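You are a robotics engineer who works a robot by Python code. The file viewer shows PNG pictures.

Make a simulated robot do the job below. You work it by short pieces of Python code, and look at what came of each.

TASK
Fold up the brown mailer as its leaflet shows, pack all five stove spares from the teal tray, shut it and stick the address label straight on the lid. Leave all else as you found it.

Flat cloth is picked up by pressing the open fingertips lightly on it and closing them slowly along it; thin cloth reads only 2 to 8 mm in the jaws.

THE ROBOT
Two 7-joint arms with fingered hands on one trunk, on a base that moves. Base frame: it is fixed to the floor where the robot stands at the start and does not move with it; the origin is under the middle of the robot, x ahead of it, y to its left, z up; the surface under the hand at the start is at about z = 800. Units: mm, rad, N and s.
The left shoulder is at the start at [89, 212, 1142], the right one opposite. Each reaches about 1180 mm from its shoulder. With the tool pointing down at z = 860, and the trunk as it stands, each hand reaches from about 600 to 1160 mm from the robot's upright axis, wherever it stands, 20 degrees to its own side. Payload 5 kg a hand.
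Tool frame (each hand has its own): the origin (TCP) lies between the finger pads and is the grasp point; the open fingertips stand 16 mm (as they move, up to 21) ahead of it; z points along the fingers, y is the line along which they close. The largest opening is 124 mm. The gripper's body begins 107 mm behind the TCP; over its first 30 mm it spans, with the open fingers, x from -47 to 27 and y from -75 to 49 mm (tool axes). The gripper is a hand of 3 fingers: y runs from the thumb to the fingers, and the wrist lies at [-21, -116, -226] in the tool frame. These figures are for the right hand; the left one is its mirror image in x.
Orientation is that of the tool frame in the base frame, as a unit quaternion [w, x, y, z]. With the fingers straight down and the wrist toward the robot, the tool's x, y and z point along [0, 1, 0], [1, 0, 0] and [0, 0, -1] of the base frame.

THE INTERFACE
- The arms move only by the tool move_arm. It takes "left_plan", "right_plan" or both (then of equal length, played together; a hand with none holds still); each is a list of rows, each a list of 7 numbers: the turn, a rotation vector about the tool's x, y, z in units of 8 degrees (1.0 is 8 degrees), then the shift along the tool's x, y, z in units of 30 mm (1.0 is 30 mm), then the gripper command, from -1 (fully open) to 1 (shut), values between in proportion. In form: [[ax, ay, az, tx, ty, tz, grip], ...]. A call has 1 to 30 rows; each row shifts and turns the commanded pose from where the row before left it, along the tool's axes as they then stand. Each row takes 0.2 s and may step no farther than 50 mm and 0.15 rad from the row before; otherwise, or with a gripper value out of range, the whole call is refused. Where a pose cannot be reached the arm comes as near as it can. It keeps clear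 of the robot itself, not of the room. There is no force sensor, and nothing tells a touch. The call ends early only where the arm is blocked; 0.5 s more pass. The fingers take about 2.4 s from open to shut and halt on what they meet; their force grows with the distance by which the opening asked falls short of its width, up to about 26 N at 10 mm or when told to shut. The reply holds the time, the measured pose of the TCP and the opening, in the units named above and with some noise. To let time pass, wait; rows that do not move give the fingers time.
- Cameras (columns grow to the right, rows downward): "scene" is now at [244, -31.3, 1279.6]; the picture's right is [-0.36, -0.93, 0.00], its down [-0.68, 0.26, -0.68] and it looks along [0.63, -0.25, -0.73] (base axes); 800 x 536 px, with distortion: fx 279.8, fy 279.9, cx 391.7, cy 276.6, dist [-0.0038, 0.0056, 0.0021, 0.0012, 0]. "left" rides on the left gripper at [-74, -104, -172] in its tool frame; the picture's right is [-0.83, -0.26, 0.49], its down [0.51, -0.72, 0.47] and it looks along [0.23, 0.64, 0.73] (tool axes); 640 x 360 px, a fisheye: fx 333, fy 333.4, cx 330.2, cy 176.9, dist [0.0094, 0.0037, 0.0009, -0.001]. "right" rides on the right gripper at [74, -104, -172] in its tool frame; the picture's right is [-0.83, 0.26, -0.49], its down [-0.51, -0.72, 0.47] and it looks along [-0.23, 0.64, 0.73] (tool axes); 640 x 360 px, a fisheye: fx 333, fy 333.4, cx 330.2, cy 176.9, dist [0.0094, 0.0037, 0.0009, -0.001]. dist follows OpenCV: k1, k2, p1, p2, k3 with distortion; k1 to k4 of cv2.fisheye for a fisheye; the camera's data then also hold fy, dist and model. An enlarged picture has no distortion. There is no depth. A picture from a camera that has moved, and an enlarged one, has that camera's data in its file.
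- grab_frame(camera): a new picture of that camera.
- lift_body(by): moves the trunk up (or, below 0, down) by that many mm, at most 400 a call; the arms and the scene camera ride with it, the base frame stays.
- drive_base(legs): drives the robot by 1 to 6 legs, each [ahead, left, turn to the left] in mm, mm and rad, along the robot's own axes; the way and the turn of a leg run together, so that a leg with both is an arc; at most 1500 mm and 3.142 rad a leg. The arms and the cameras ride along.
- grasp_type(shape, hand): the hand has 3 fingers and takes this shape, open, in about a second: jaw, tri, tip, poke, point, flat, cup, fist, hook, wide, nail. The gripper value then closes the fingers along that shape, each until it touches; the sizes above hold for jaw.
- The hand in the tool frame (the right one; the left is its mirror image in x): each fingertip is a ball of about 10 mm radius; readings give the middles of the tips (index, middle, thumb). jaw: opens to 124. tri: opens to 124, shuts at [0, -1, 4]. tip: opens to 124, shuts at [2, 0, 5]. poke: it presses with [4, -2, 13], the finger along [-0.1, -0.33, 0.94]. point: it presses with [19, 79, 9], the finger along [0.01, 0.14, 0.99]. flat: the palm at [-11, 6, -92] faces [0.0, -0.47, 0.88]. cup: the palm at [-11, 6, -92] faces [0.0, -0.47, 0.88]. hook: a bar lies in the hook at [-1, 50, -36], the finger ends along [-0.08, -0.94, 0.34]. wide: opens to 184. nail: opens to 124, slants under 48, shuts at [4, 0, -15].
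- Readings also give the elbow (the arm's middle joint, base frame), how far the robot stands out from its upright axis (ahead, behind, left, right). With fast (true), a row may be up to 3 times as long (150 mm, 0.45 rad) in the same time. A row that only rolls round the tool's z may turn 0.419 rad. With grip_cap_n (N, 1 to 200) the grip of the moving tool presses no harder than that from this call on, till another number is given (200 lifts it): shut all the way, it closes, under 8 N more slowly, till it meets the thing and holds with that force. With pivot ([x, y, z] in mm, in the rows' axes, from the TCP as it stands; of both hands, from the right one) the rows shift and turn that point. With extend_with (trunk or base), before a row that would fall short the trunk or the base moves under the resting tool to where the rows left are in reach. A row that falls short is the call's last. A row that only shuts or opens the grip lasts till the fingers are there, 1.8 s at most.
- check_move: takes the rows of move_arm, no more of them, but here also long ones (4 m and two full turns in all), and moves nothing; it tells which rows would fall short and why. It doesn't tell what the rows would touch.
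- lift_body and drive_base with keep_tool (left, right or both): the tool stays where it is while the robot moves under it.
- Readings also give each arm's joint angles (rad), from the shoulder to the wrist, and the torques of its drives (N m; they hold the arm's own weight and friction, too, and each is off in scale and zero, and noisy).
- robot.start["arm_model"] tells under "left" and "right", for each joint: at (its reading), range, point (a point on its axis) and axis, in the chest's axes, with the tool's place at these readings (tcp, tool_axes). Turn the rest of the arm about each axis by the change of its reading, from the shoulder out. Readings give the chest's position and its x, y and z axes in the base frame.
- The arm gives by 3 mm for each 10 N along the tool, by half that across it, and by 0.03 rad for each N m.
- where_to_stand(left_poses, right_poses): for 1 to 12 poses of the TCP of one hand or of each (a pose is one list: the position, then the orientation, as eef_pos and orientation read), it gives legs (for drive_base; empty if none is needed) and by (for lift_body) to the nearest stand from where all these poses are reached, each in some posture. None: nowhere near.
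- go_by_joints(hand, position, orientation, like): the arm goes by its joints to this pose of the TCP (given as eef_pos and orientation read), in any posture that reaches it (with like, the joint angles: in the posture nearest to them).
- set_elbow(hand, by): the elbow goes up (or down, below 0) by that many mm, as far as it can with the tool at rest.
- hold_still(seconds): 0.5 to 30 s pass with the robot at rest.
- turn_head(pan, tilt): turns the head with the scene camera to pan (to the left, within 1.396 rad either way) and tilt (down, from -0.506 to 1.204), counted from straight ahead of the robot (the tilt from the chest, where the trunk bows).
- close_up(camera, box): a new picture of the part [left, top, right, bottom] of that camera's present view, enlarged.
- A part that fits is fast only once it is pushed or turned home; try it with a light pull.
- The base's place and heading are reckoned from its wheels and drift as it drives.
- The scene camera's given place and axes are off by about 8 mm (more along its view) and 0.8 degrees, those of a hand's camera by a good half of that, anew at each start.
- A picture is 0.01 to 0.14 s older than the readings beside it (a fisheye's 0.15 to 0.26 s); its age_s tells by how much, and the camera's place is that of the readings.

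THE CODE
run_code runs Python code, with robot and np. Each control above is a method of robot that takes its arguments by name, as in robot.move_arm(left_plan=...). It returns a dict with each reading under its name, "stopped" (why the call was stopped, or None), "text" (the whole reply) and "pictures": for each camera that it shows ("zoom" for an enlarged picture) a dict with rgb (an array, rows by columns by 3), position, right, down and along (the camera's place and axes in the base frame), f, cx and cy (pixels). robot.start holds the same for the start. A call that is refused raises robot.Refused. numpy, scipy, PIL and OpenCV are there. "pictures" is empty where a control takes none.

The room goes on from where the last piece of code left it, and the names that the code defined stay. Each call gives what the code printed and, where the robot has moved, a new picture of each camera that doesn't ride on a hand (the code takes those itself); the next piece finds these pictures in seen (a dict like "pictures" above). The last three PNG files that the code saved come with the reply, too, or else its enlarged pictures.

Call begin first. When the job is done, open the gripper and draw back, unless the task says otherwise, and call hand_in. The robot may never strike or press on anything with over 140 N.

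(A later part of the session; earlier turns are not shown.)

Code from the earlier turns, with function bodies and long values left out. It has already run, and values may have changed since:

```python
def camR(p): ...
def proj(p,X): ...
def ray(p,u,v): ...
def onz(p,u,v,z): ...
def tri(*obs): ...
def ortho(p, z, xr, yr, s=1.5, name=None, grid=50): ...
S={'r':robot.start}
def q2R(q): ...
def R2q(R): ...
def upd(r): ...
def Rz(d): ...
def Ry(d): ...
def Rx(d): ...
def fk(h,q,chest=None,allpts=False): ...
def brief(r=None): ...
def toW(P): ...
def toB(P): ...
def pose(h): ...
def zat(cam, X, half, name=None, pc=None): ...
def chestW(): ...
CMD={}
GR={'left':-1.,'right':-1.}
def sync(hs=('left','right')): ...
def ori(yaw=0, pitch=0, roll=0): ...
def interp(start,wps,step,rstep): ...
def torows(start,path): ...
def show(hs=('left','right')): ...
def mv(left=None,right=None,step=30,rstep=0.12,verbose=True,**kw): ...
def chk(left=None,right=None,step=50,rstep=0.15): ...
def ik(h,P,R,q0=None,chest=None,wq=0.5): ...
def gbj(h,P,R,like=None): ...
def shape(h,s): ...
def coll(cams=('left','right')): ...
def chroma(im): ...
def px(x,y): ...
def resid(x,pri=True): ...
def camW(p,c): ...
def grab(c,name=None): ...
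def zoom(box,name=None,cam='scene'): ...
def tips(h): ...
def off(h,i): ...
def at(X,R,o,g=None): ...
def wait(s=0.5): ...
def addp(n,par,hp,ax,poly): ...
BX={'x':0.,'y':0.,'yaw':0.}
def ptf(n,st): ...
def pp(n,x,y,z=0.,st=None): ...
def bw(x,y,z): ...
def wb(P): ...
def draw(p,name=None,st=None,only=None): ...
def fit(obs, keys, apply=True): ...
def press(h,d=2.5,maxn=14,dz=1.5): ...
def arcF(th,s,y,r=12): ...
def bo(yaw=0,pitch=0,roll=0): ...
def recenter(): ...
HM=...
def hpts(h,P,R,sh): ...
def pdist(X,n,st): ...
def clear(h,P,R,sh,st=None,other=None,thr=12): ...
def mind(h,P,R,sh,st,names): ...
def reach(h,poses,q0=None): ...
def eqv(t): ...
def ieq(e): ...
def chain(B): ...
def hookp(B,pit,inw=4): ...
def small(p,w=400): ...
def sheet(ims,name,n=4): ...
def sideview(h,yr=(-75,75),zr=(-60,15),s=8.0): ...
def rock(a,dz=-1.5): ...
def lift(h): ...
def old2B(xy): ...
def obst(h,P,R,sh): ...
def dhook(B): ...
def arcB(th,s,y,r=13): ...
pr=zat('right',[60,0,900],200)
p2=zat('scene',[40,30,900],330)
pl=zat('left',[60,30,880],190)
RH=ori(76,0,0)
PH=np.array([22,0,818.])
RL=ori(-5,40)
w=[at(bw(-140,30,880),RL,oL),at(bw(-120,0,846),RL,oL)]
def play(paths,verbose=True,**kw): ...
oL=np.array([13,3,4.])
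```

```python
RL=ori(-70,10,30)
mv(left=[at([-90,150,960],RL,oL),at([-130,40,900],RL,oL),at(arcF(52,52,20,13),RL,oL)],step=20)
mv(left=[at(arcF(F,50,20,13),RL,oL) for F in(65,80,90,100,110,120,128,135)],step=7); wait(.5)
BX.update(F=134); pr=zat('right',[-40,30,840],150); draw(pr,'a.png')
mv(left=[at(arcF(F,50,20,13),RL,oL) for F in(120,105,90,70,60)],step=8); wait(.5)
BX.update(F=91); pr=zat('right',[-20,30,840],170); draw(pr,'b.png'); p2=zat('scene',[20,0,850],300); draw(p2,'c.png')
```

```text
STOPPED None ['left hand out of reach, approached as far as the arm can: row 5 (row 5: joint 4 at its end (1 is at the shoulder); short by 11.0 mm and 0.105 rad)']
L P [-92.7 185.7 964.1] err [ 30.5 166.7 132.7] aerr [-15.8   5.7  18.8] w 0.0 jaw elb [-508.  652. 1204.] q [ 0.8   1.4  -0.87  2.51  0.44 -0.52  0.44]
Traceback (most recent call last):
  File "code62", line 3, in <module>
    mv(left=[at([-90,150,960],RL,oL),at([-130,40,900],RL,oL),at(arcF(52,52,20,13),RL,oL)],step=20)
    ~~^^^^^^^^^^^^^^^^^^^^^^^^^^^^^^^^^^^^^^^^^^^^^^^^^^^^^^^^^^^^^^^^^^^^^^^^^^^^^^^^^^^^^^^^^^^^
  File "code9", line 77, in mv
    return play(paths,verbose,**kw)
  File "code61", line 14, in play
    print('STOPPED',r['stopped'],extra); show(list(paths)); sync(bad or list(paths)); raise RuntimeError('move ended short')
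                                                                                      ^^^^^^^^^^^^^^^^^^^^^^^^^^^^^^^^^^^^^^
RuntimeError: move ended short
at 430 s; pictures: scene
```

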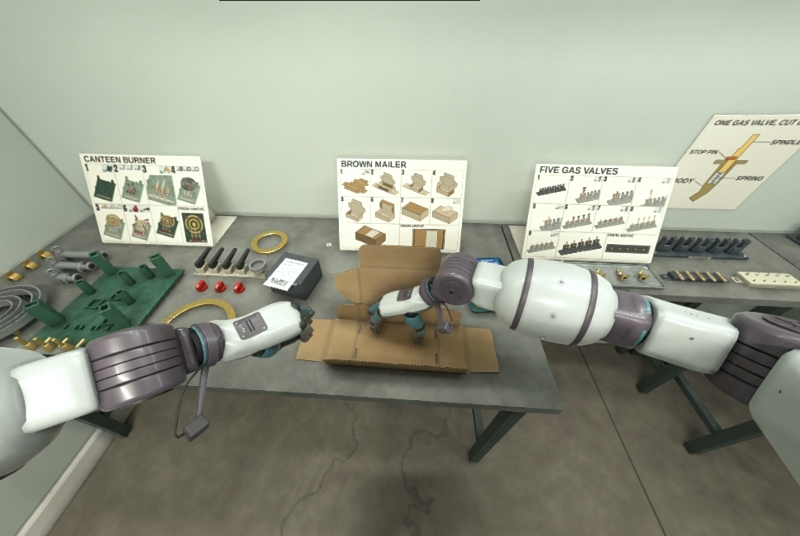

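```python
mv(right=[(CMD['right'][0]+[0,0,30],None),([0,-60,960],ori(76,0))],left=([-30,230,1000],ori(-55,10,10)))
r=upd(robot.drive_base(legs=[[-110,0,0]])); print(r['stopped'],r['robot x, y, heading']); sync()
mv(right=([-20,-220,1030],ori(60,0)),left=([-20,220,1030],ori(-60,0))); wait(.5)
p2=zat('scene',[20,0,850],300); draw(p2,'a.png'); p3=zat('right',[0,0,840],210); draw(p3,'b.png'); p4=zat('left',[0,0,840],210); draw(p4,'c.png')
```

```text
L P [-30.7 231.2 999.3] err [-0.7  1.2 -0.7] aerr [-0.1  0.2  0.1] w 0.0 jaw elb [-458.  648. 1210.] q [ 1.18  1.33 -0.96  2.29  1.32 -0.74 -0.2 ]
R P [ -1.9 -59.5 961.7] err [-1.9  0.5  1.7] aerr [-0.1  0.   0.1] w 92.0 jaw elb [-192. -582. 1170.] q [ 1.52  0.94 -1.3   2.13  1.38 -0.99 -0.11]
None [-65.9, -450.5, 0.156]
L P [ -20.6  221.7 1029.8] err [-0.6  1.7 -0.2] aerr [0.3 0.1 0.1] w 0.0 jaw elb [-419.  577. 1168.] q [ 1.43  1.   -0.97  1.87  1.58 -1.18 -0.38]
R P [ -22.  -219.1 1030.7] err [-2.   0.9  0.7] aerr [0.3 0.2 0.1] w 92.0 jaw elb [-363. -651. 1225.] q [ 1.57  1.15 -1.2   2.    1.56 -1.02 -0.18]
at 436 s; pictures: scene, a.png, b.png, c.png
```

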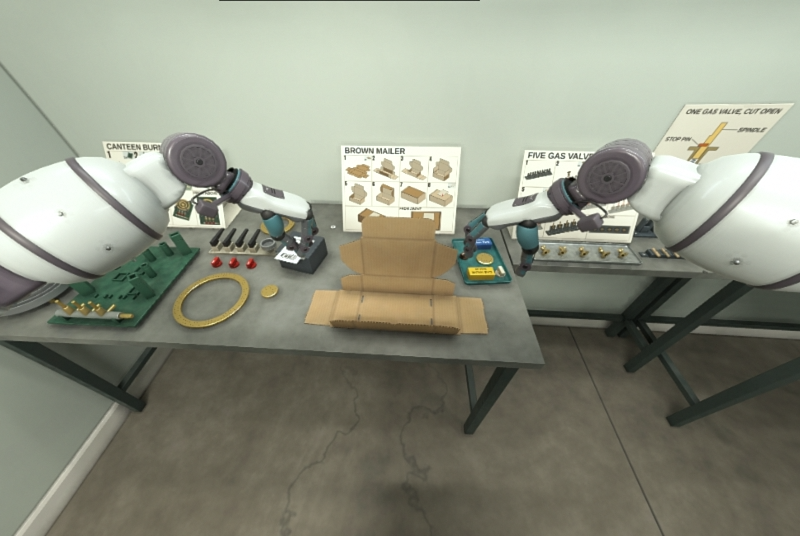

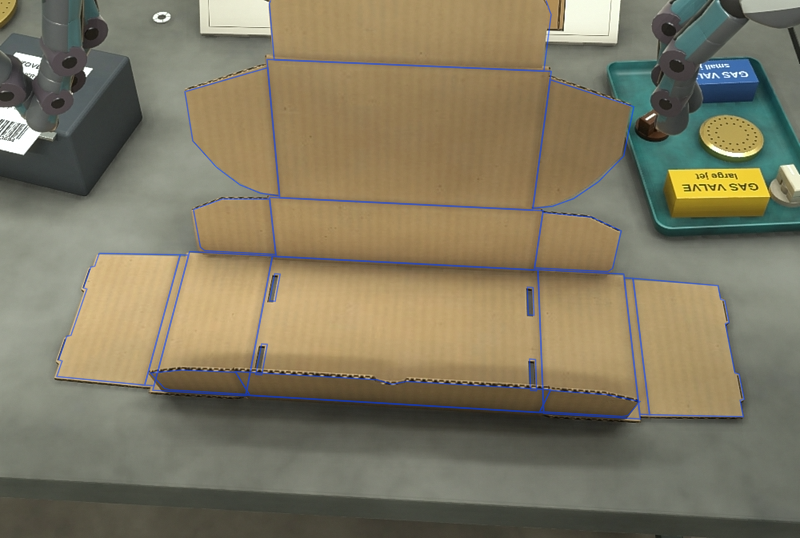

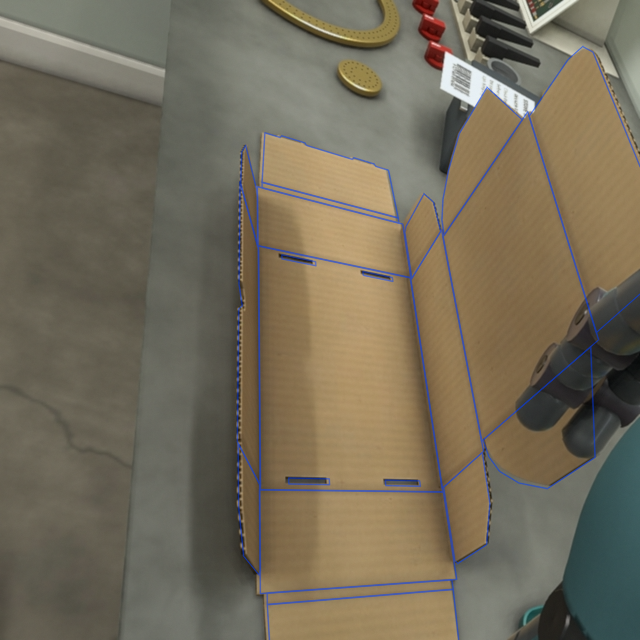

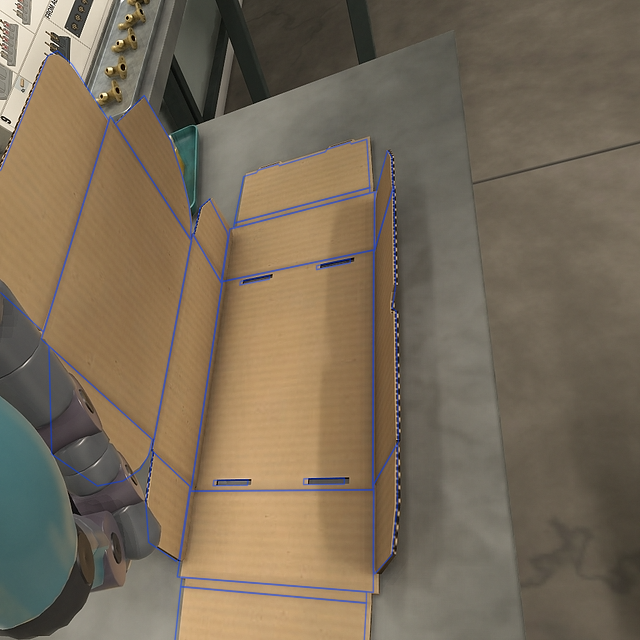

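```python
BX.update(x=-1.0)
RH=ori(78,0,0); PH=np.array([17,0,818.])
mv(right=[([5,-40,950],RH),(PH+[0,0,30],RH),(PH+[0,0,6],RH)],step=20); press('right',4)
RL=ori(-70,10,30)
mv(left=[at([-90,150,960],RL,oL),at([-130,40,900],RL,oL),at(arcF(52,52,20,13),RL,oL)],step=20)
mv(left=[at(arcF(F,50,20,13),RL,oL) for F in(65,80,90,100,110,120,128,135)],step=7); wait(.5)
BX.update(F=134); pr=zat('right',[-40,30,840],150); draw(pr,'a.png')
mv(left=[at(arcF(F,50,20,13),RL,oL) for F in(120,105,90,70,60)],step=8); wait(.5)
BX.update(F=91); pr=zat('right',[-20,30,840],170); draw(pr,'b.png'); p2=zat('scene',[20,0,850],300); draw(p2,'c.png')
```

```text
R P [ 15.9  -0.9 824.8] err [-1.1 -0.9  0.8] aerr [-0.1 -0.1  0.1] w 92.0 jaw elb [-238. -479. 1099.] q [ 1.43  0.65 -1.35  1.64  1.4  -0.89 -0.42]
press right cmd [ 17.    0.  813.5] e 5.1 tips [[20.1, 56.7, 814.1], [43.1, 51.2, 814.2], [4.5, -55.6, 814.7]]
L P [-125.2   20.3  832.7] err [-1.   1.3  1.3] aerr [ 0. -0.  0.] w 0.0 jaw elb [-478.  519. 1005.] q [ 0.92  0.83 -1.1   2.21  0.47 -0.77 -0.2 ]
L P [-57.5  19.9 845.7] err [-1.7  0.9  2.7] aerr [ 0.  -0.3  0.1] w 0.0 jaw elb [-434.  504. 1018.] q [ 1.04  0.78 -1.11  2.08  0.61 -0.75 -0.28]
L P [-119.2   20.9  836. ] err [-1.1  1.9  0.7] aerr [ 0.  -0.1  0. ] w 0.0 jaw elb [-473.  519. 1004.] q [ 0.93  0.82 -1.09  2.2   0.49 -0.78 -0.21]
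at 456 s; pictures: scene, a.png, b.png, c.png
```

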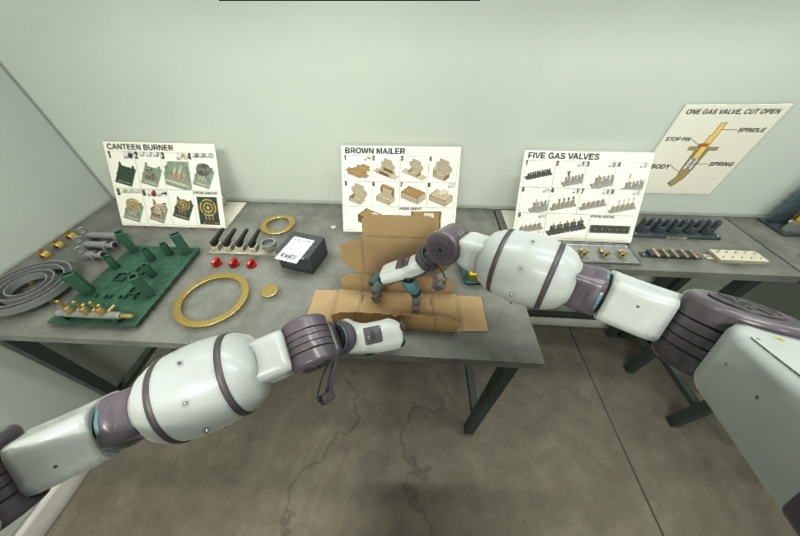

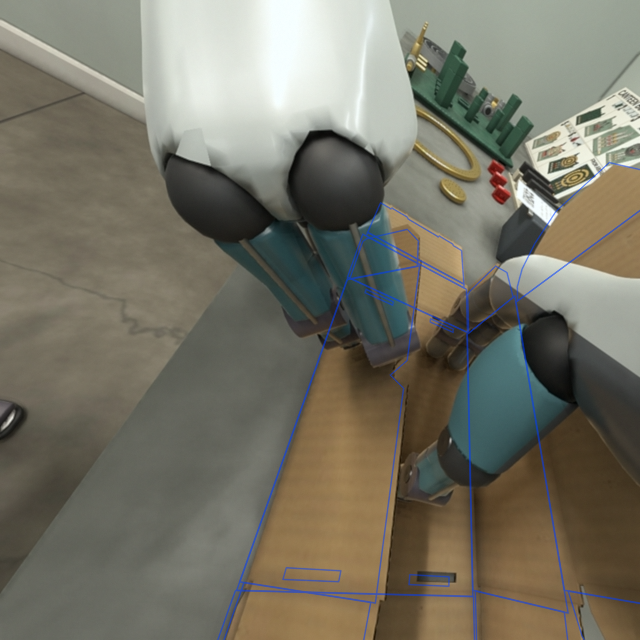

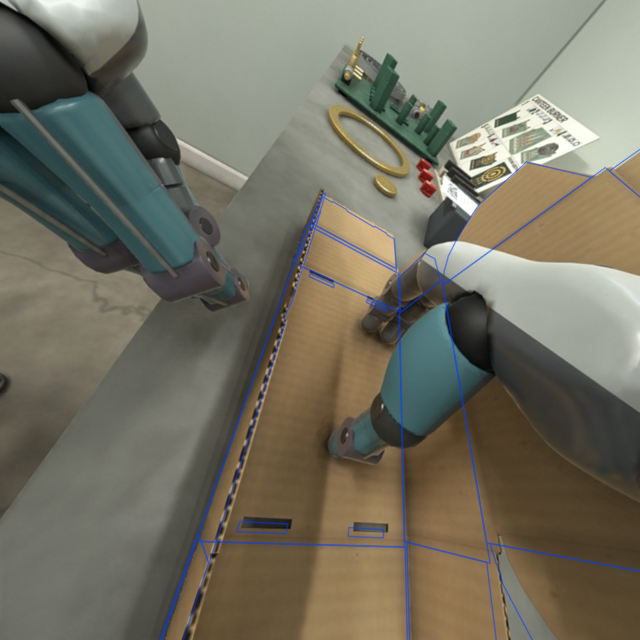

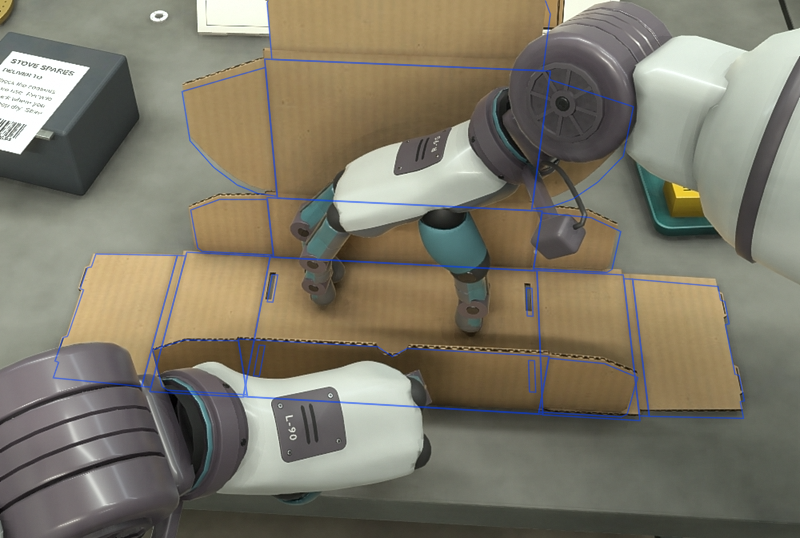

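```python
BX.update(F=92)
mv(left=[at([-130,60,900],RL,oL),([-60,230,960],ori(-85,0,0))])
RH=ori(82,0,0); PH=np.array([5,-28,818.])
mv(right=[(CMD['right'][0]+[0,0,15],None),(PH+[0,0,15],RH),(PH+[0,0,4],RH)],step=20); press('right',4)
shape('left','jaw'); wait(.5); shape('left','tip'); wait(1); print(S['r']['left_fingertips'])
HM['tip']=dict(i=[(22,36,-95),(13,55,-38),(7,65,-10),(2,71,3)],m=HM['nail']['m'],t=HM['open']['t'])
oI=off('left',0)
def arcE(e,fb,sd,s=46,z=838,r=12):
    # fb: -1 front, +1 back ; sd: +1 left, -1 right
    t=np.radians(e); return bw(fb*(67.5-s*np.sin(t)+r*np.cos(t)),sd*(105.5+s*np.cos(t)+r*np.sin(t)),z)
RL=ori(-88,0,0)
for fb,n in((-1,'eFl'),(1,'eBl')):
  for e in(-12,20,45,70,100,138):
    a=at(arcE(e,fb,1),RL,oI); print(n,e,clear('left',a[0],RL,'tip',dict(BX,**{n:max(e,0)}),(PH,RH,-0.5),thr=8),obst('left',a[0],RL,'tip'))
```

```text
L P [-61.  230.7 959.4] err [-1.   0.7 -0.6] aerr [ 0.1 -0.2 -0.1] w 0.0 jaw elb [-425.  582. 1159.] q [ 1.38  1.   -1.05  1.8   1.78 -1.24 -0.92]
R P [  5.  -29.2 823.2] err [-0.  -1.2  1.2] aerr [ 0.1 -0.   0.1] w 93.8 jaw elb [-249. -502. 1102.] q [ 1.42  0.7  -1.35  1.66  1.48 -0.9  -0.54]
press right cmd [  5.  -28.  814.5] e 4.6 tips [[5.5, 27.4, 814.4], [28.4, 24.4, 814.1], [-2.3, -86.3, 814.7]]
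left jaw [[-8.6, 69.8, 4.4], [15.5, 68.5, 6.3], [1.2, -69.5, 3.8]] 119.8 None
left tip [[0.4, 71.8, 2.4], [12.7, -3.8, -55.1], [-0.7, -73.5, 1.8]] 112.1 None
[[0.4, 71.8, 2.4], [13.0, -3.6, -57.1], [-0.7, -73.5, 1.8]]
eFl -12 table/i2:27 other:i1/i2:132 
eFl 20 eFl/i2:5 table/i2:27 other:i1/i2:123 
eFl 45 eFl/i2:4 table/i2:27 other:i1/i2:109 
eFl 70 eFl/i2:3 table/i2:27 other:i1/i2:91 
eFl 100 eFl/i2:1 eFl/i1:4 table/i2:27 other:i1/i2:67 
eFl 138 eFl/i1:-4 eFl/i2:-4 eFl/i0:2 table/i2:27 other:i1/i2:41 
eBl -12 eBl/i1:-2 eBl/i2:0 table/i2:27 other:m0/i1:102 disp/t1:32 label/t2:3
eBl 20 eBl/i1:-7 eBl/i2:-7 table/i2:27 other:m0/i1:99 disp/t1:58 label/t1:24
eBl 45 eBl/i1:-2 eBl/i2:-2 Dl/m0:5 table/i2:27 other:m1/i2:90 label/t1:44
eBl 70 eBl/i2:1 eBl/i1:2 Dl/palm:7 table/i2:27 other:m1/i2:76 
eBl 100 eBl/i2:2 eBl/i1:7 table/i2:27 other:m1/i2:55 
eBl 138 Dl/palm:2 eBl/i2:4 other:m1/i2:24 table/i2:27
at 467 s; pictures: scene
```

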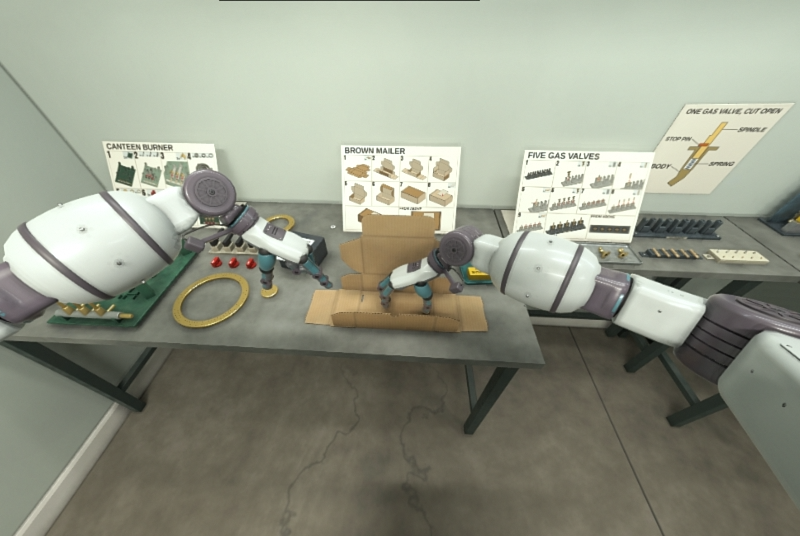

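```python
a=at(arcE(-14,-1,1),RL,oI)
mv(left=[(a[0]+[0,0,70],RL),a],step=20)
mv(left=[at(arcE(e,-1,1),RL,oI) for e in(5,20,35,50,65,80,95,110,122,134)],step=7); wait(.5); print(tips('left')[0],off('left',0))
BX.update(eFl=136); pr=zat('right',[-30,90,840],120); draw(pr,'a.png')
mv(left=[at(arcE(e,-1,1),RL,oI) for e in(120,105,90,70)],step=8); wait(.5)
BX.update(eFl=90); pr=zat('right',[-30,90,840],120); draw(pr,'b.png'); p2=zat('scene',[0,80,850],200); draw(p2,'c.png')
```

```text
L P [-94.1 220.6 842.3] err [0.1 1.7 1.9] aerr [ 0.1 -0.2  0.1] w 112.2 tip elb [-448.  576. 1113.] q [ 1.23  0.99 -1.1   1.79  1.72 -1.11 -1.04]
L P [-30.4 154.7 841.9] err [-0.4  0.8  1.5] aerr [ 0.1 -0.2  0.1] w 110.4 tip elb [-378.  523. 1098.] q [ 1.31  0.81 -1.14  1.66  1.66 -1.14 -0.98]
[-27.59  94.49 835.29] [ 0.4 60.4  6.6]
L P [-32.1 206.1 841.1] err [0.2 1.9 0.7] aerr [ 0.1 -0.2  0.1] w 117.1 tip elb [-400.  543. 1106.] q [ 1.3   0.88 -1.13  1.63  1.72 -1.16 -1.08]
at 485 s; pictures: scene, a.png, b.png, c.png
```

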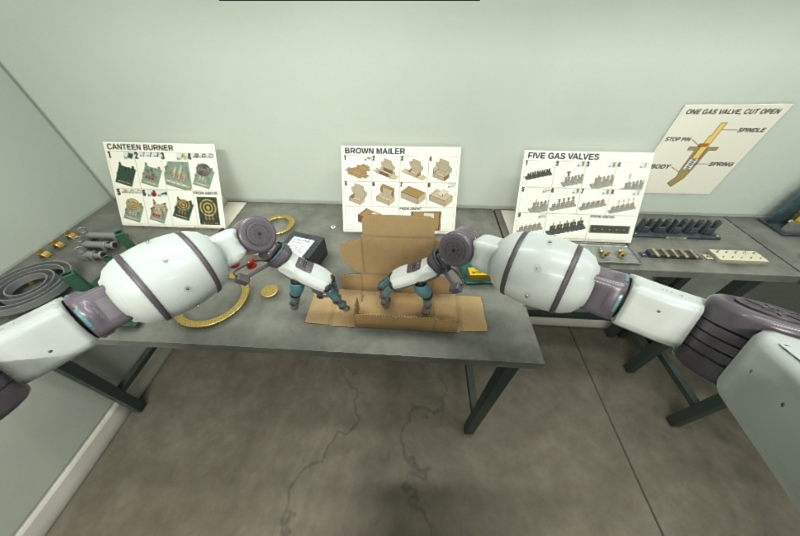

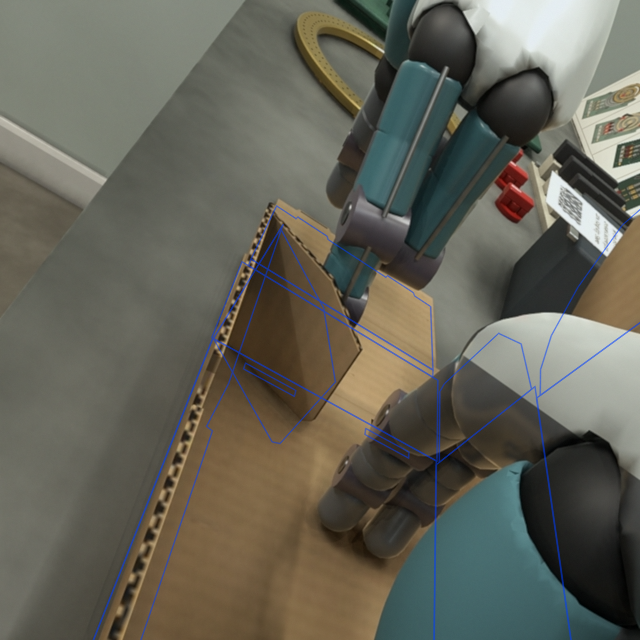

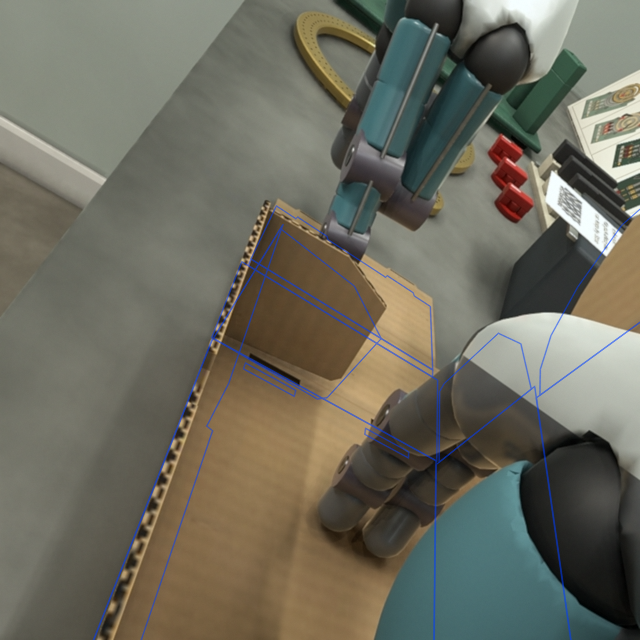

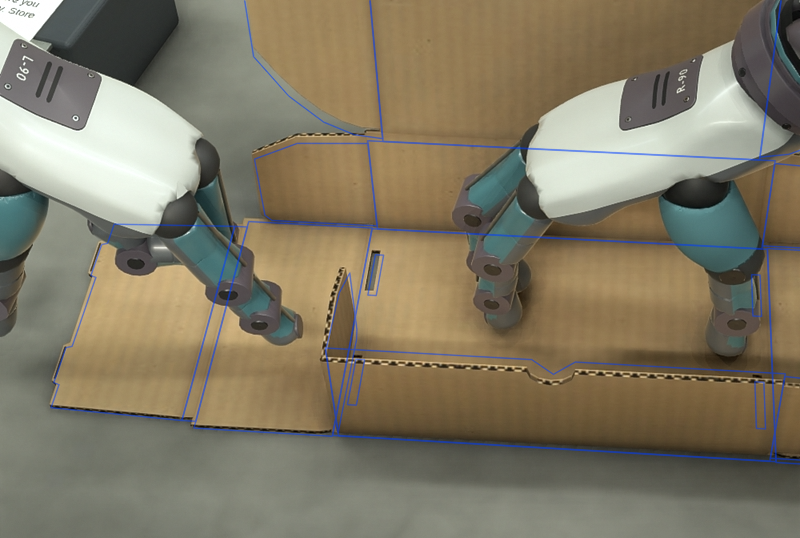

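```python
fit([(p2,373,271,'base',35,101.7),(p2,51,404,'Il',-61,251.5),(p2,193,424,'Sl',-68,177.5),(p2,246,220,'Sl',68,177.5),(p2,551,381,'F',-126,0),(p2,323,357,'F',-136,105.5),(p2,343,268,'eFl',-118,167.5),(p2,365,133,'B',136,105.5),(pr,275,369,'base',-35,101.7),(pr,266,203,'F',-136,105.5),(pr,384,305,'eFl',-118,167.5),(pr,341,378,'eFl',-74,167.5)],['x','y','yaw','F','eFl','B'])
```

```text
{'x': 2.4, 'y': 1.7, 'yaw': 0.5, 'F': 83.0, 'eFl': 88.0, 'B': 86.6} res [0.45 1.05 0.47 1.18 1.65 2.86 2.52 0.4  5.23 3.13 2.68 1.53]
at 485 s; pictures: none, as the robot has not moved
```

```python
recenter(); PH,RH=CMD['right']
oI=np.array([0.4,68,3.])
def earpath(h,fb,sd,y0=-75,r0=-8):
    out=[]
    for e,s in((-22,46),(0,46),(20,44),(40,42),(60,39),(78,37),(92,38),(104,42),(114,47)):
        u=np.clip(e/70,0,1); R=ori(sd*(y0+(-88-y0)*u),0,sd*r0*(1-u))
        o=oI*np.array([sd,1,1]); out.append((e,at(arcE(e,fb,sd,s,z=824),R,o)))
    return out
pth=earpath('left',1,1)
for e,a in pth: print(e,clear('left',a[0],a[1],'tip',dict(BX,eBl=max(e,0)),(PH,RH,-0.5),thr=8),obst('left',a[0],a[1],'tip'))
a=pth[0][1]
for d in([-10,35,60],[-60,50,60],[0,25,20]):
    print(d,clear('left',a[0]+d,a[1],'tip',BX,(PH,RH,-0.5),thr=12),obst('left',a[0]+d,a[1],'tip'))
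```

```text
-22 eBl/i0:1 eBl/i1:1 Dl/i0:4 eBl/i2:7 table/i2:14 other:m0/i1:102 disp/t0:43 label/t1:25
0 eBl/i1:-13 eBl/i2:-9 eBl/i0:-4 table/i2:14 other:m0/i1:103 disp/m2:54 label/t0:33
20 eBl/i1:-11 eBl/i2:-8 eBl/i0:-4 table/i2:14 other:m1/i1:98 label/t1:41
40 eBl/i1:-7 eBl/i2:-7 eBl/i0:-2 Dl/m0:1 Dl/palm:6 table/i2:14 other:m1/i1:90 label/t1:49
60 eBl/i1:-3 eBl/i2:-3 Dl/palm:0 Dl/m0:1 eBl/i0:2 table/i2:14 other:m1/i2:80 label/t1:55
78 eBl/i2:-3 eBl/i1:0 Dl/palm:2 eBl/i0:7 table/i2:14 other:m1/i2:69 
92 eBl/i2:-2 eBl/i1:2 Dl/palm:7 table/i2:14 other:m1/i2:60 
104 eBl/i2:-1 eBl/i1:4 table/i2:14 other:m1/i2:52 
114 eBl/i2:0 eBl/i1:5 eFl/i0:5 eFl/i1:5 table/i2:14 other:m1/i2:43 
[-10, 35, 60] table/i2:74 other:m0/i2:126 disp/m1:54 label/t2:31
[-60, 50, 60] table/i2:74 other:m0/i2:131 
[0, 25, 20] eBl/i1:7 eBl/i2:7 table/i2:34 other:m0/i1:122 disp/m2:36 label/t1:11
at 485 s; pictures: none, as the robot has not moved
```

```python
def pclear(h,wps,sh,st=None,osh=None,thr=10):
    o='left' if h=='right' else 'right'; best={}
    for P,R,g in interp(CMD[h]+(GR[h],),wps,15,0.15):
        s=clear(h,P,R,sh,st,(CMD[o][0],CMD[o][1],osh) if osh is not None else None,thr)+' '+obst(h,P,R,sh)
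        for t in s.split():
            k,v=t.rsplit(':',1); kk=k.split('/')[0].split(':')[0]
            if kk not in best or float(v)<best[kk][0]: best[kk]=(float(v),k,P.round())
    print(' | '.join(f'{b[1]}:{b[0]:.0f}@{b[2]}' for b in sorted(best.values(),key=lambda b:b[0])))
    return min(b[0] for k,b in best.items())
def earpath(h,fb,sd,y0=-75,r0=-13,e0=-26):
    out=[]
    for e,s in((e0,46),(0,46),(20,44),(40,42),(60,39),(78,37),(92,38),(104,42),(114,47)):
        u=np.clip(e/70,0,1); R=ori(sd*(y0+(-88-y0)*u),0,sd*r0*(1-u))
        o=oI*np.array([sd,1,1]); out.append(at(arcE(e,fb,sd,s,z=824),R,o))
    return out
def earang(h,fb,sd):
    t=wb(tips(h)[0]); dx=67.5-fb*t[0]; dy=sd*t[1]-105.5
    return np.degrees(np.arctan2(dx,dy)+np.arcsin(12/np.hypot(dx,dy)))
def earfinish(h,fb,sd,goal=126):
    e=114; R=CMD[h][1]
    for i in range(6):
        a=earang(h,fb,sd); print('cmd',e,'actual',round(a,1),off(h,0))
        if a>goal-1.5: break
        e+=min(10,goal-a); mv(**{h:at(arcE(e,fb,sd,min(52,47+(e-114)*0.3),z=824),R,oI*np.array([sd,1,1]))},step=5,verbose=False)
    return e
pth=earpath('left',1,1); a=pth[0]
ent=[(CMD['left'][0]+[0,20,60],None),(a[0]+[-50,35,90],a[1]),(a[0]+[0,25,80],a[1]),(a[0]+[0,5,30],a[1]),a]
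m=pclear('left',ent,'tip',osh=-0.5)
if m>=0:
    mv(left=ent,step=15)
    zat('scene',[80,180,850],160,'a.png')
    mv(left=pth[1:],step=6); e=earfinish('left',1,1)
    BX.update(eBl=126); pr=zat('scene',[0,80,850],200); draw(pr,'b.png')
    mv(left=[at(arcE(e,1,1,48,z=826),CMD['left'][1],oI) for e in(110,90,68)],step=8); wait(.5)
    BX.update(eBl=92); p2=zat('scene',[0,80,850],200); draw(p2,'c.png')
```

```text
Dl/i1:4@[ 56. 237. 912.] | eBl/i0:7@[ 81. 207. 827.] | table/i2:14@[ 81. 207. 827.] | label/t1:16@[ 81. 217. 870.] | disp/t0:35@[ 81. 207. 827.] | other:m0/i2:96@[-33. 207. 852.]
L P [ 79.7 208.2 827.7] err [-1.4  0.9  0.7] aerr [0.1 0.1 0.1] w 117.1 tip elb [-304.  456. 1102.] q [ 1.42  0.62 -1.13  1.11  1.81 -1.3  -1.01]
L P [ 15.1 166.2 827.2] err [-1.8  0.9  0.2] aerr [-0.1 -0.1  0.2] w 118.9 tip elb [-355.  499. 1088.] q [ 1.34  0.74 -1.14  1.48  1.7  -1.17 -1.08]
cmd 114 actual 119.4 [ 0.  74.9  1.6]
cmd 120.58192953900317 actual 119.6 [-0.9 70.   3.3]
cmd 126.93606497317252 actual 125.9 [-0.9 70.   3.3]
L P [ 24.4 204.6 830.4] err [-0.3  2.   1.4] aerr [-0.3  0.1  0.2] w 119.2 tip elb [-358.  508. 1099.] q [ 1.34  0.77 -1.13  1.43  1.74 -1.2  -1.16]
at 504 s; pictures: scene, a.png, b.png, c.png
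```

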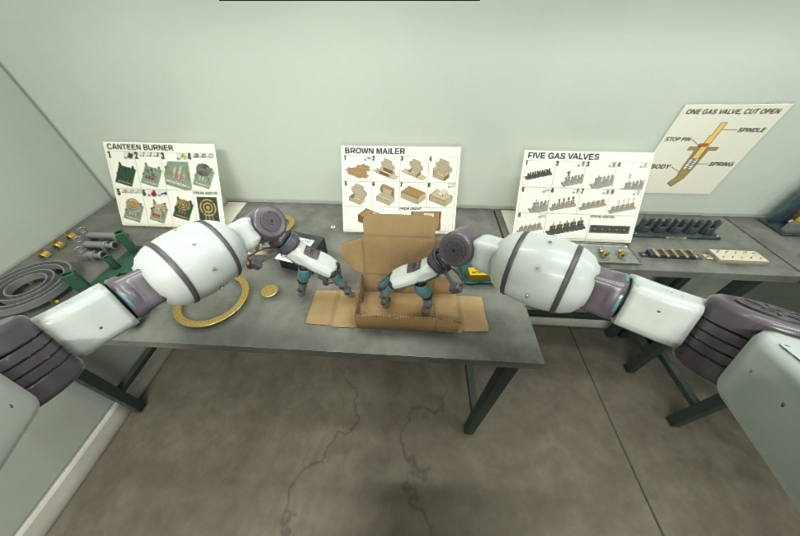

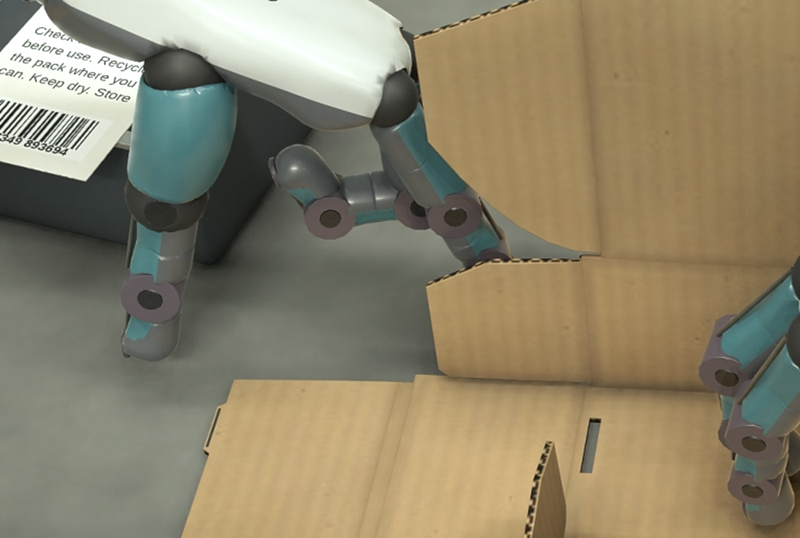

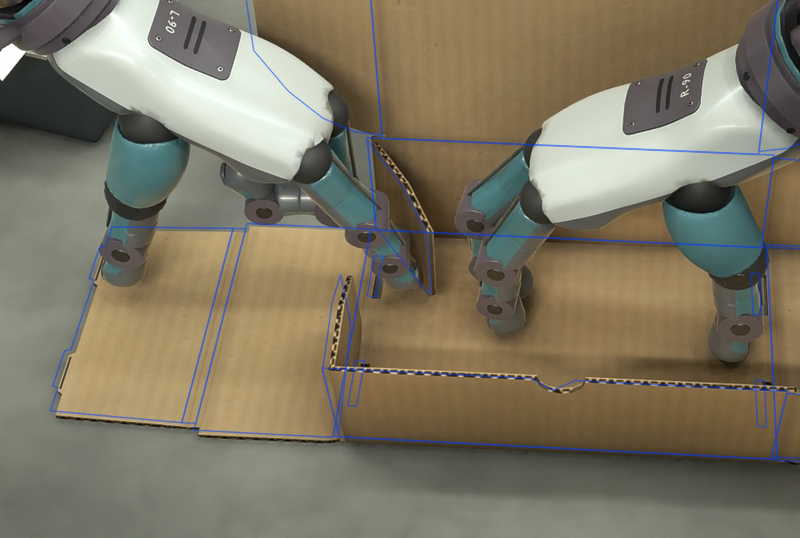

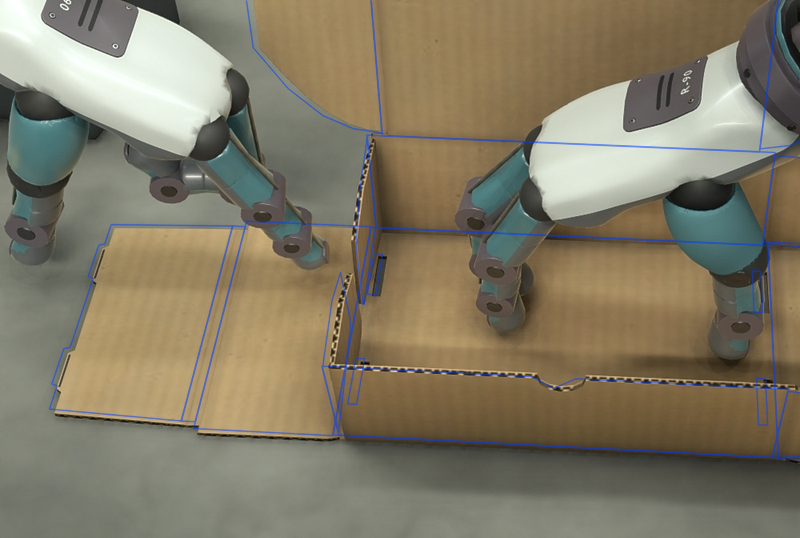

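```python
BX.update(eBl=90,eFl=90,y=-1.2,x=-1)
recenter()
mv(left=[(CMD['left'][0]+[-20,20,120],None)],right=[(CMD['right'][0]+[-5,0,110],None),([-50,-230,960],ori(85,0))],step=25)
shape('left','jaw'); shape('right','jaw'); wait(.5); shape('right','tip'); mv(left=(None,None,-0.5)); wait(.5); print(S['r']['left_fingertips'],S['r']['right_fingertips'])
RH=ori(-82,0,0); PH=np.array([3,22,818.])
ent=[([-10,60,940],RH),(PH+[0,0,110],RH),(PH+[0,0,6],RH)]
pclear('left',ent,-0.5,osh='tip')
mv(left=ent,step=20); press('left',4)
pth=earpath('right',-1,-1,y0=-88,r0=0,e0=-14); a=pth[0]
ent=[(a[0]+[0,0,90],a[1]),a]; pclear('right',ent,'tip',osh=-0.5)
p2=zat('scene',[0,-80,850],200); draw(p2,'c.png')
```

```text
L P [  4.5 224.3 949.8] err [-1.2  0.5  0.8] aerr [-0.2  0.   0.2] w 119.2 tip elb [-372.  545. 1145.] q [ 1.44  0.87 -1.07  1.59  1.8  -1.31 -1.03]
R P [ -49.4 -228.8  959.7] err [ 0.6  1.2 -0.3] aerr [ 0.3 -0.1 -0.1] w 92.4 jaw elb [-369. -644. 1191.] q [ 1.46  1.12 -1.19  1.9   1.79 -1.08 -0.79]
left jaw [[-8.7, 70.8, 4.1], [16.1, 63.0, 4.4], [-0.7, -73.5, 1.8]] 113.1 None
right jaw [[8.2, 70.5, 2.8], [-15.2, 70.4, 5.0], [0.9, -71.8, 2.4]] 116.7 None
right tip [[0.0, 69.0, 4.1], [-12.5, -3.6, -53.7], [0.9, -71.8, 2.4]] 116.3 None
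L P [  4.4 224.2 949.9] err [-1.3  0.4  0.9] aerr [-0.2  0.   0.2] w 92.4 jaw elb [-372.  545. 1145.] q [ 1.44  0.87 -1.07  1.59  1.8  -1.31 -1.03]
[[-8.7, 56.6, 5.6], [15.8, 56.8, 5.3], [0.1, -56.8, 2.6]] [[0.0, 69.0, 4.1], [-13.6, -2.9, -57.0], [0.9, -71.8, 2.4]]
base/m2:6@[  3.  22. 824.] | table/m2:9@[  3.  22. 824.] | other:i2/i1:114@[  3.  22. 928.]
L P [  3.5  24.1 823.5] err [ 0.5  2.1 -0.5] aerr [0.  0.  0.1] w 91.5 jaw elb [-310.  449. 1073.] q [ 1.36  0.6  -1.23  1.59  1.49 -1.03 -0.71]
press left cmd [  3.   22.  813.5] e 4.2 tips [[3.1, -34.5, 812.7], [26.8, -29.8, 814.4], [-4.5, 79.0, 814.5]]
eFr/m0:6@[ -93. -215.  827.] | table/i2:14@[ -93. -215.  827.] | other:i0/i2:122@[ -93. -215.  857.]
at 526 s; pictures: scene, c.png
```

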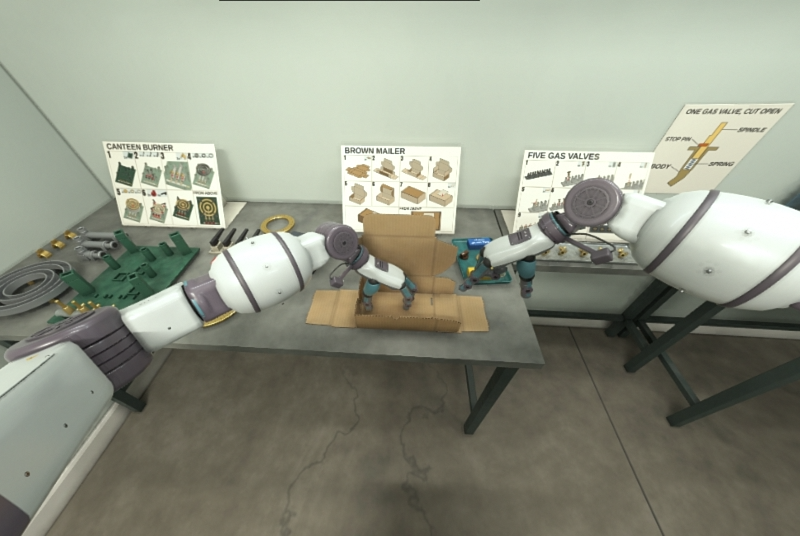

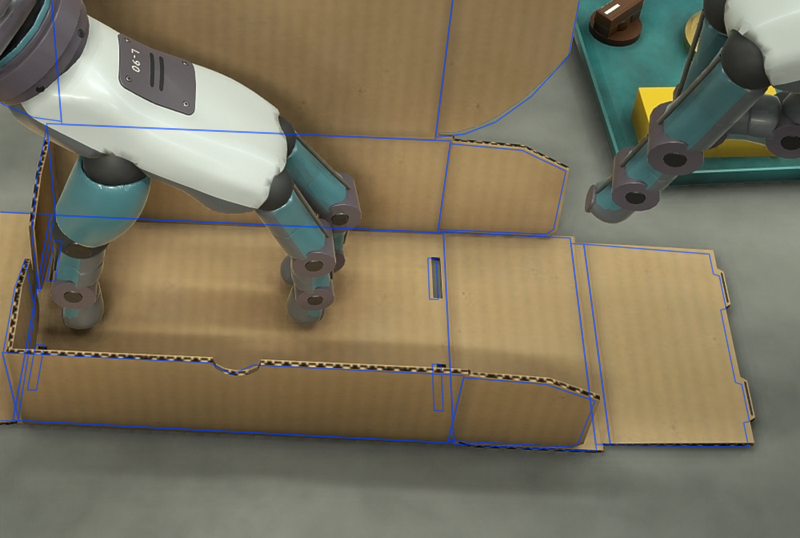

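```python
BX.update(y=-1.0)
pth=earpath('right',-1,-1,y0=-88,r0=0,e0=-18); a=pth[0]
mv(right=[(a[0]+[0,0,90],a[1]),a],step=15)
mv(right=pth[1:],step=6); e=earfinish('right',-1,-1,124)
BX.update(eFr=124); pr=zat('scene',[0,-80,850],200); draw(pr,'b.png')
mv(right=[at(arcE(e,-1,-1,48,z=826),CMD['right'][1],oI*[-1,1,1]) for e in(110,90,68)],step=8); wait(.5)
BX.update(eFr=90); p2=zat('scene',[0,-80,850],200); draw(p2,'c.png')
pth=earpath('right',1,-1); a=pth[0]
ent=[(CMD['right'][0]+[0,-20,60],None),(a[0]+[-50,-35,90],a[1]),(a[0]+[0,-25,80],a[1]),(a[0]+[0,-5,30],a[1]),a]
m=pclear('right',ent,'tip',osh=-0.5)
```

```text
R P [ -97.8 -213.   828.2] err [-1.9  1.5  1.2] aerr [ 0.2 -0.2 -0.2] w 116.0 tip elb [-386. -640. 1149.] q [ 1.3   1.1  -1.29  1.91  1.69 -0.9  -0.88]
R P [ -24.7 -166.2  827.9] err [-2.3  0.1  0.9] aerr [ 0.2 -0.1 -0.1] w 123.9 tip elb [-322. -585. 1129.] q [ 1.36  0.92 -1.28  1.72  1.69 -0.96 -0.88]
cmd 114 actual 120.1 [ 0.2 72.   2.8]
cmd 117.92808854239888 actual 121.0 [-0.7 70.   1.4]
cmd 120.89260299540489 actual 112.2 [ 0.5 58.6  6.5]
cmd 130.8926029954049 actual 129.2 [ 0.9 63.1  4.6]
R P [ -31.7 -203.7  829.6] err [-1.5 -0.2  0.6] aerr [ 0.2 -0.1 -0.1] w 113.3 tip elb [-344. -605. 1137.] q [ 1.35  0.99 -1.27  1.74  1.73 -0.97 -0.94]
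Dr/i1:3@[  69. -236.  910.] | eBr/i0:7@[  81. -208.  827.] | table/i2:14@[  81. -208.  827.] | tray/m1:21@[  81. -208.  827.] | other:i1/i2:88@[ -30. -208.  841.]
at 545 s; pictures: scene, b.png, c.png
```

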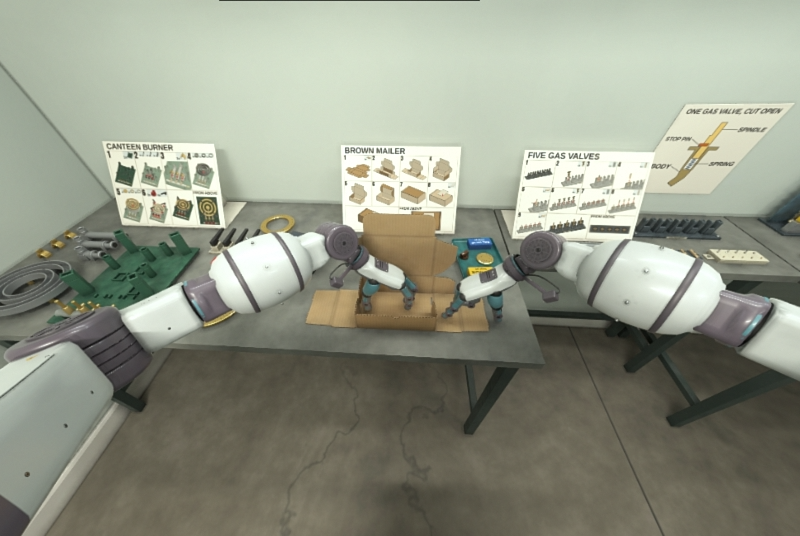

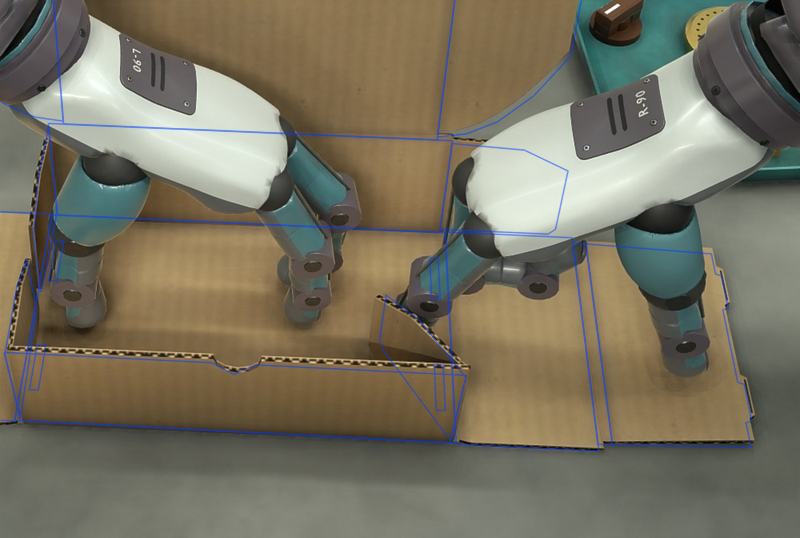

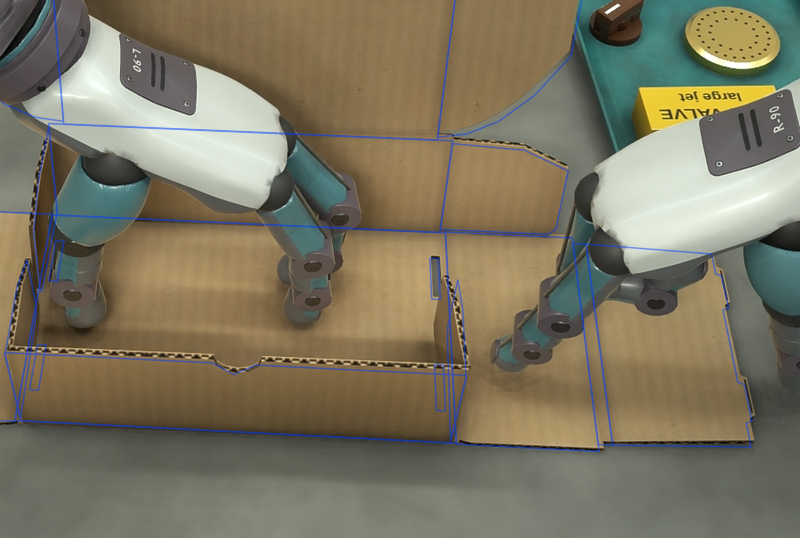

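```python
BX.update(eFr=95,F=85)
mv(right=ent,step=15)
mv(right=pth[1:],step=6); e=earfinish('right',1,-1,126)
BX.update(eBr=126); pr=zat('scene',[0,-80,850],200); draw(pr,'b.png')
mv(right=[at(arcE(e,1,-1,48,z=826),CMD['right'][1],oI*[-1,1,1]) for e in(110,90,68)],step=8)
mv(right=[(CMD['right'][0]+[-30,-20,130],None)],step=25); wait(.5)
BX.update(eBr=90); p2=zat('scene',[0,0,850],250); draw(p2,'c.png'); pr=zat('right',[0,-60,840],130); draw(pr,'a.png')
```

```text
R P [  81.  -209.1  826.6] err [-0.1 -0.8 -0.4] aerr [-0.  -0.2  0.2] w 113.3 tip elb [-271. -532. 1125.] q [ 1.44  0.78 -1.25  1.28  1.89 -1.13 -0.9 ]
R P [  16.6 -166.6  826.6] err [-0.3 -0.3 -0.4] aerr [ 0.1 -0.  -0.1] w 109.2 tip elb [-302. -562. 1120.] q [ 1.39  0.87 -1.27  1.6   1.72 -1.   -0.94]
cmd 114 actual 105.8 [ 0.7 61.6  4.6]
cmd 124 actual 113.4 [ 1.2 59.4  5.3]
cmd 134 actual 124.0 [ 1.2 59.4  5.3]
cmd 135.9602871847178 actual 129.9 [ 0.7 62.7  4.9]
R P [  24.3 -203.2  828.4] err [-0.4  0.3 -0.6] aerr [ 0.1 -0.  -0.1] w 119.2 tip elb [-311. -577. 1129.] q [ 1.38  0.9  -1.25  1.57  1.77 -1.03 -1.02]
R P [  -6.6 -220.7  958.7] err [-1.3  2.8 -0.3] aerr [-0.  -0.1 -0.1] w 119.2 tip elb [-334. -619. 1182.] q [ 1.49  1.03 -1.2   1.76  1.82 -1.14 -0.88]
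at 567 s; pictures: scene, b.png, c.png, a.png
```

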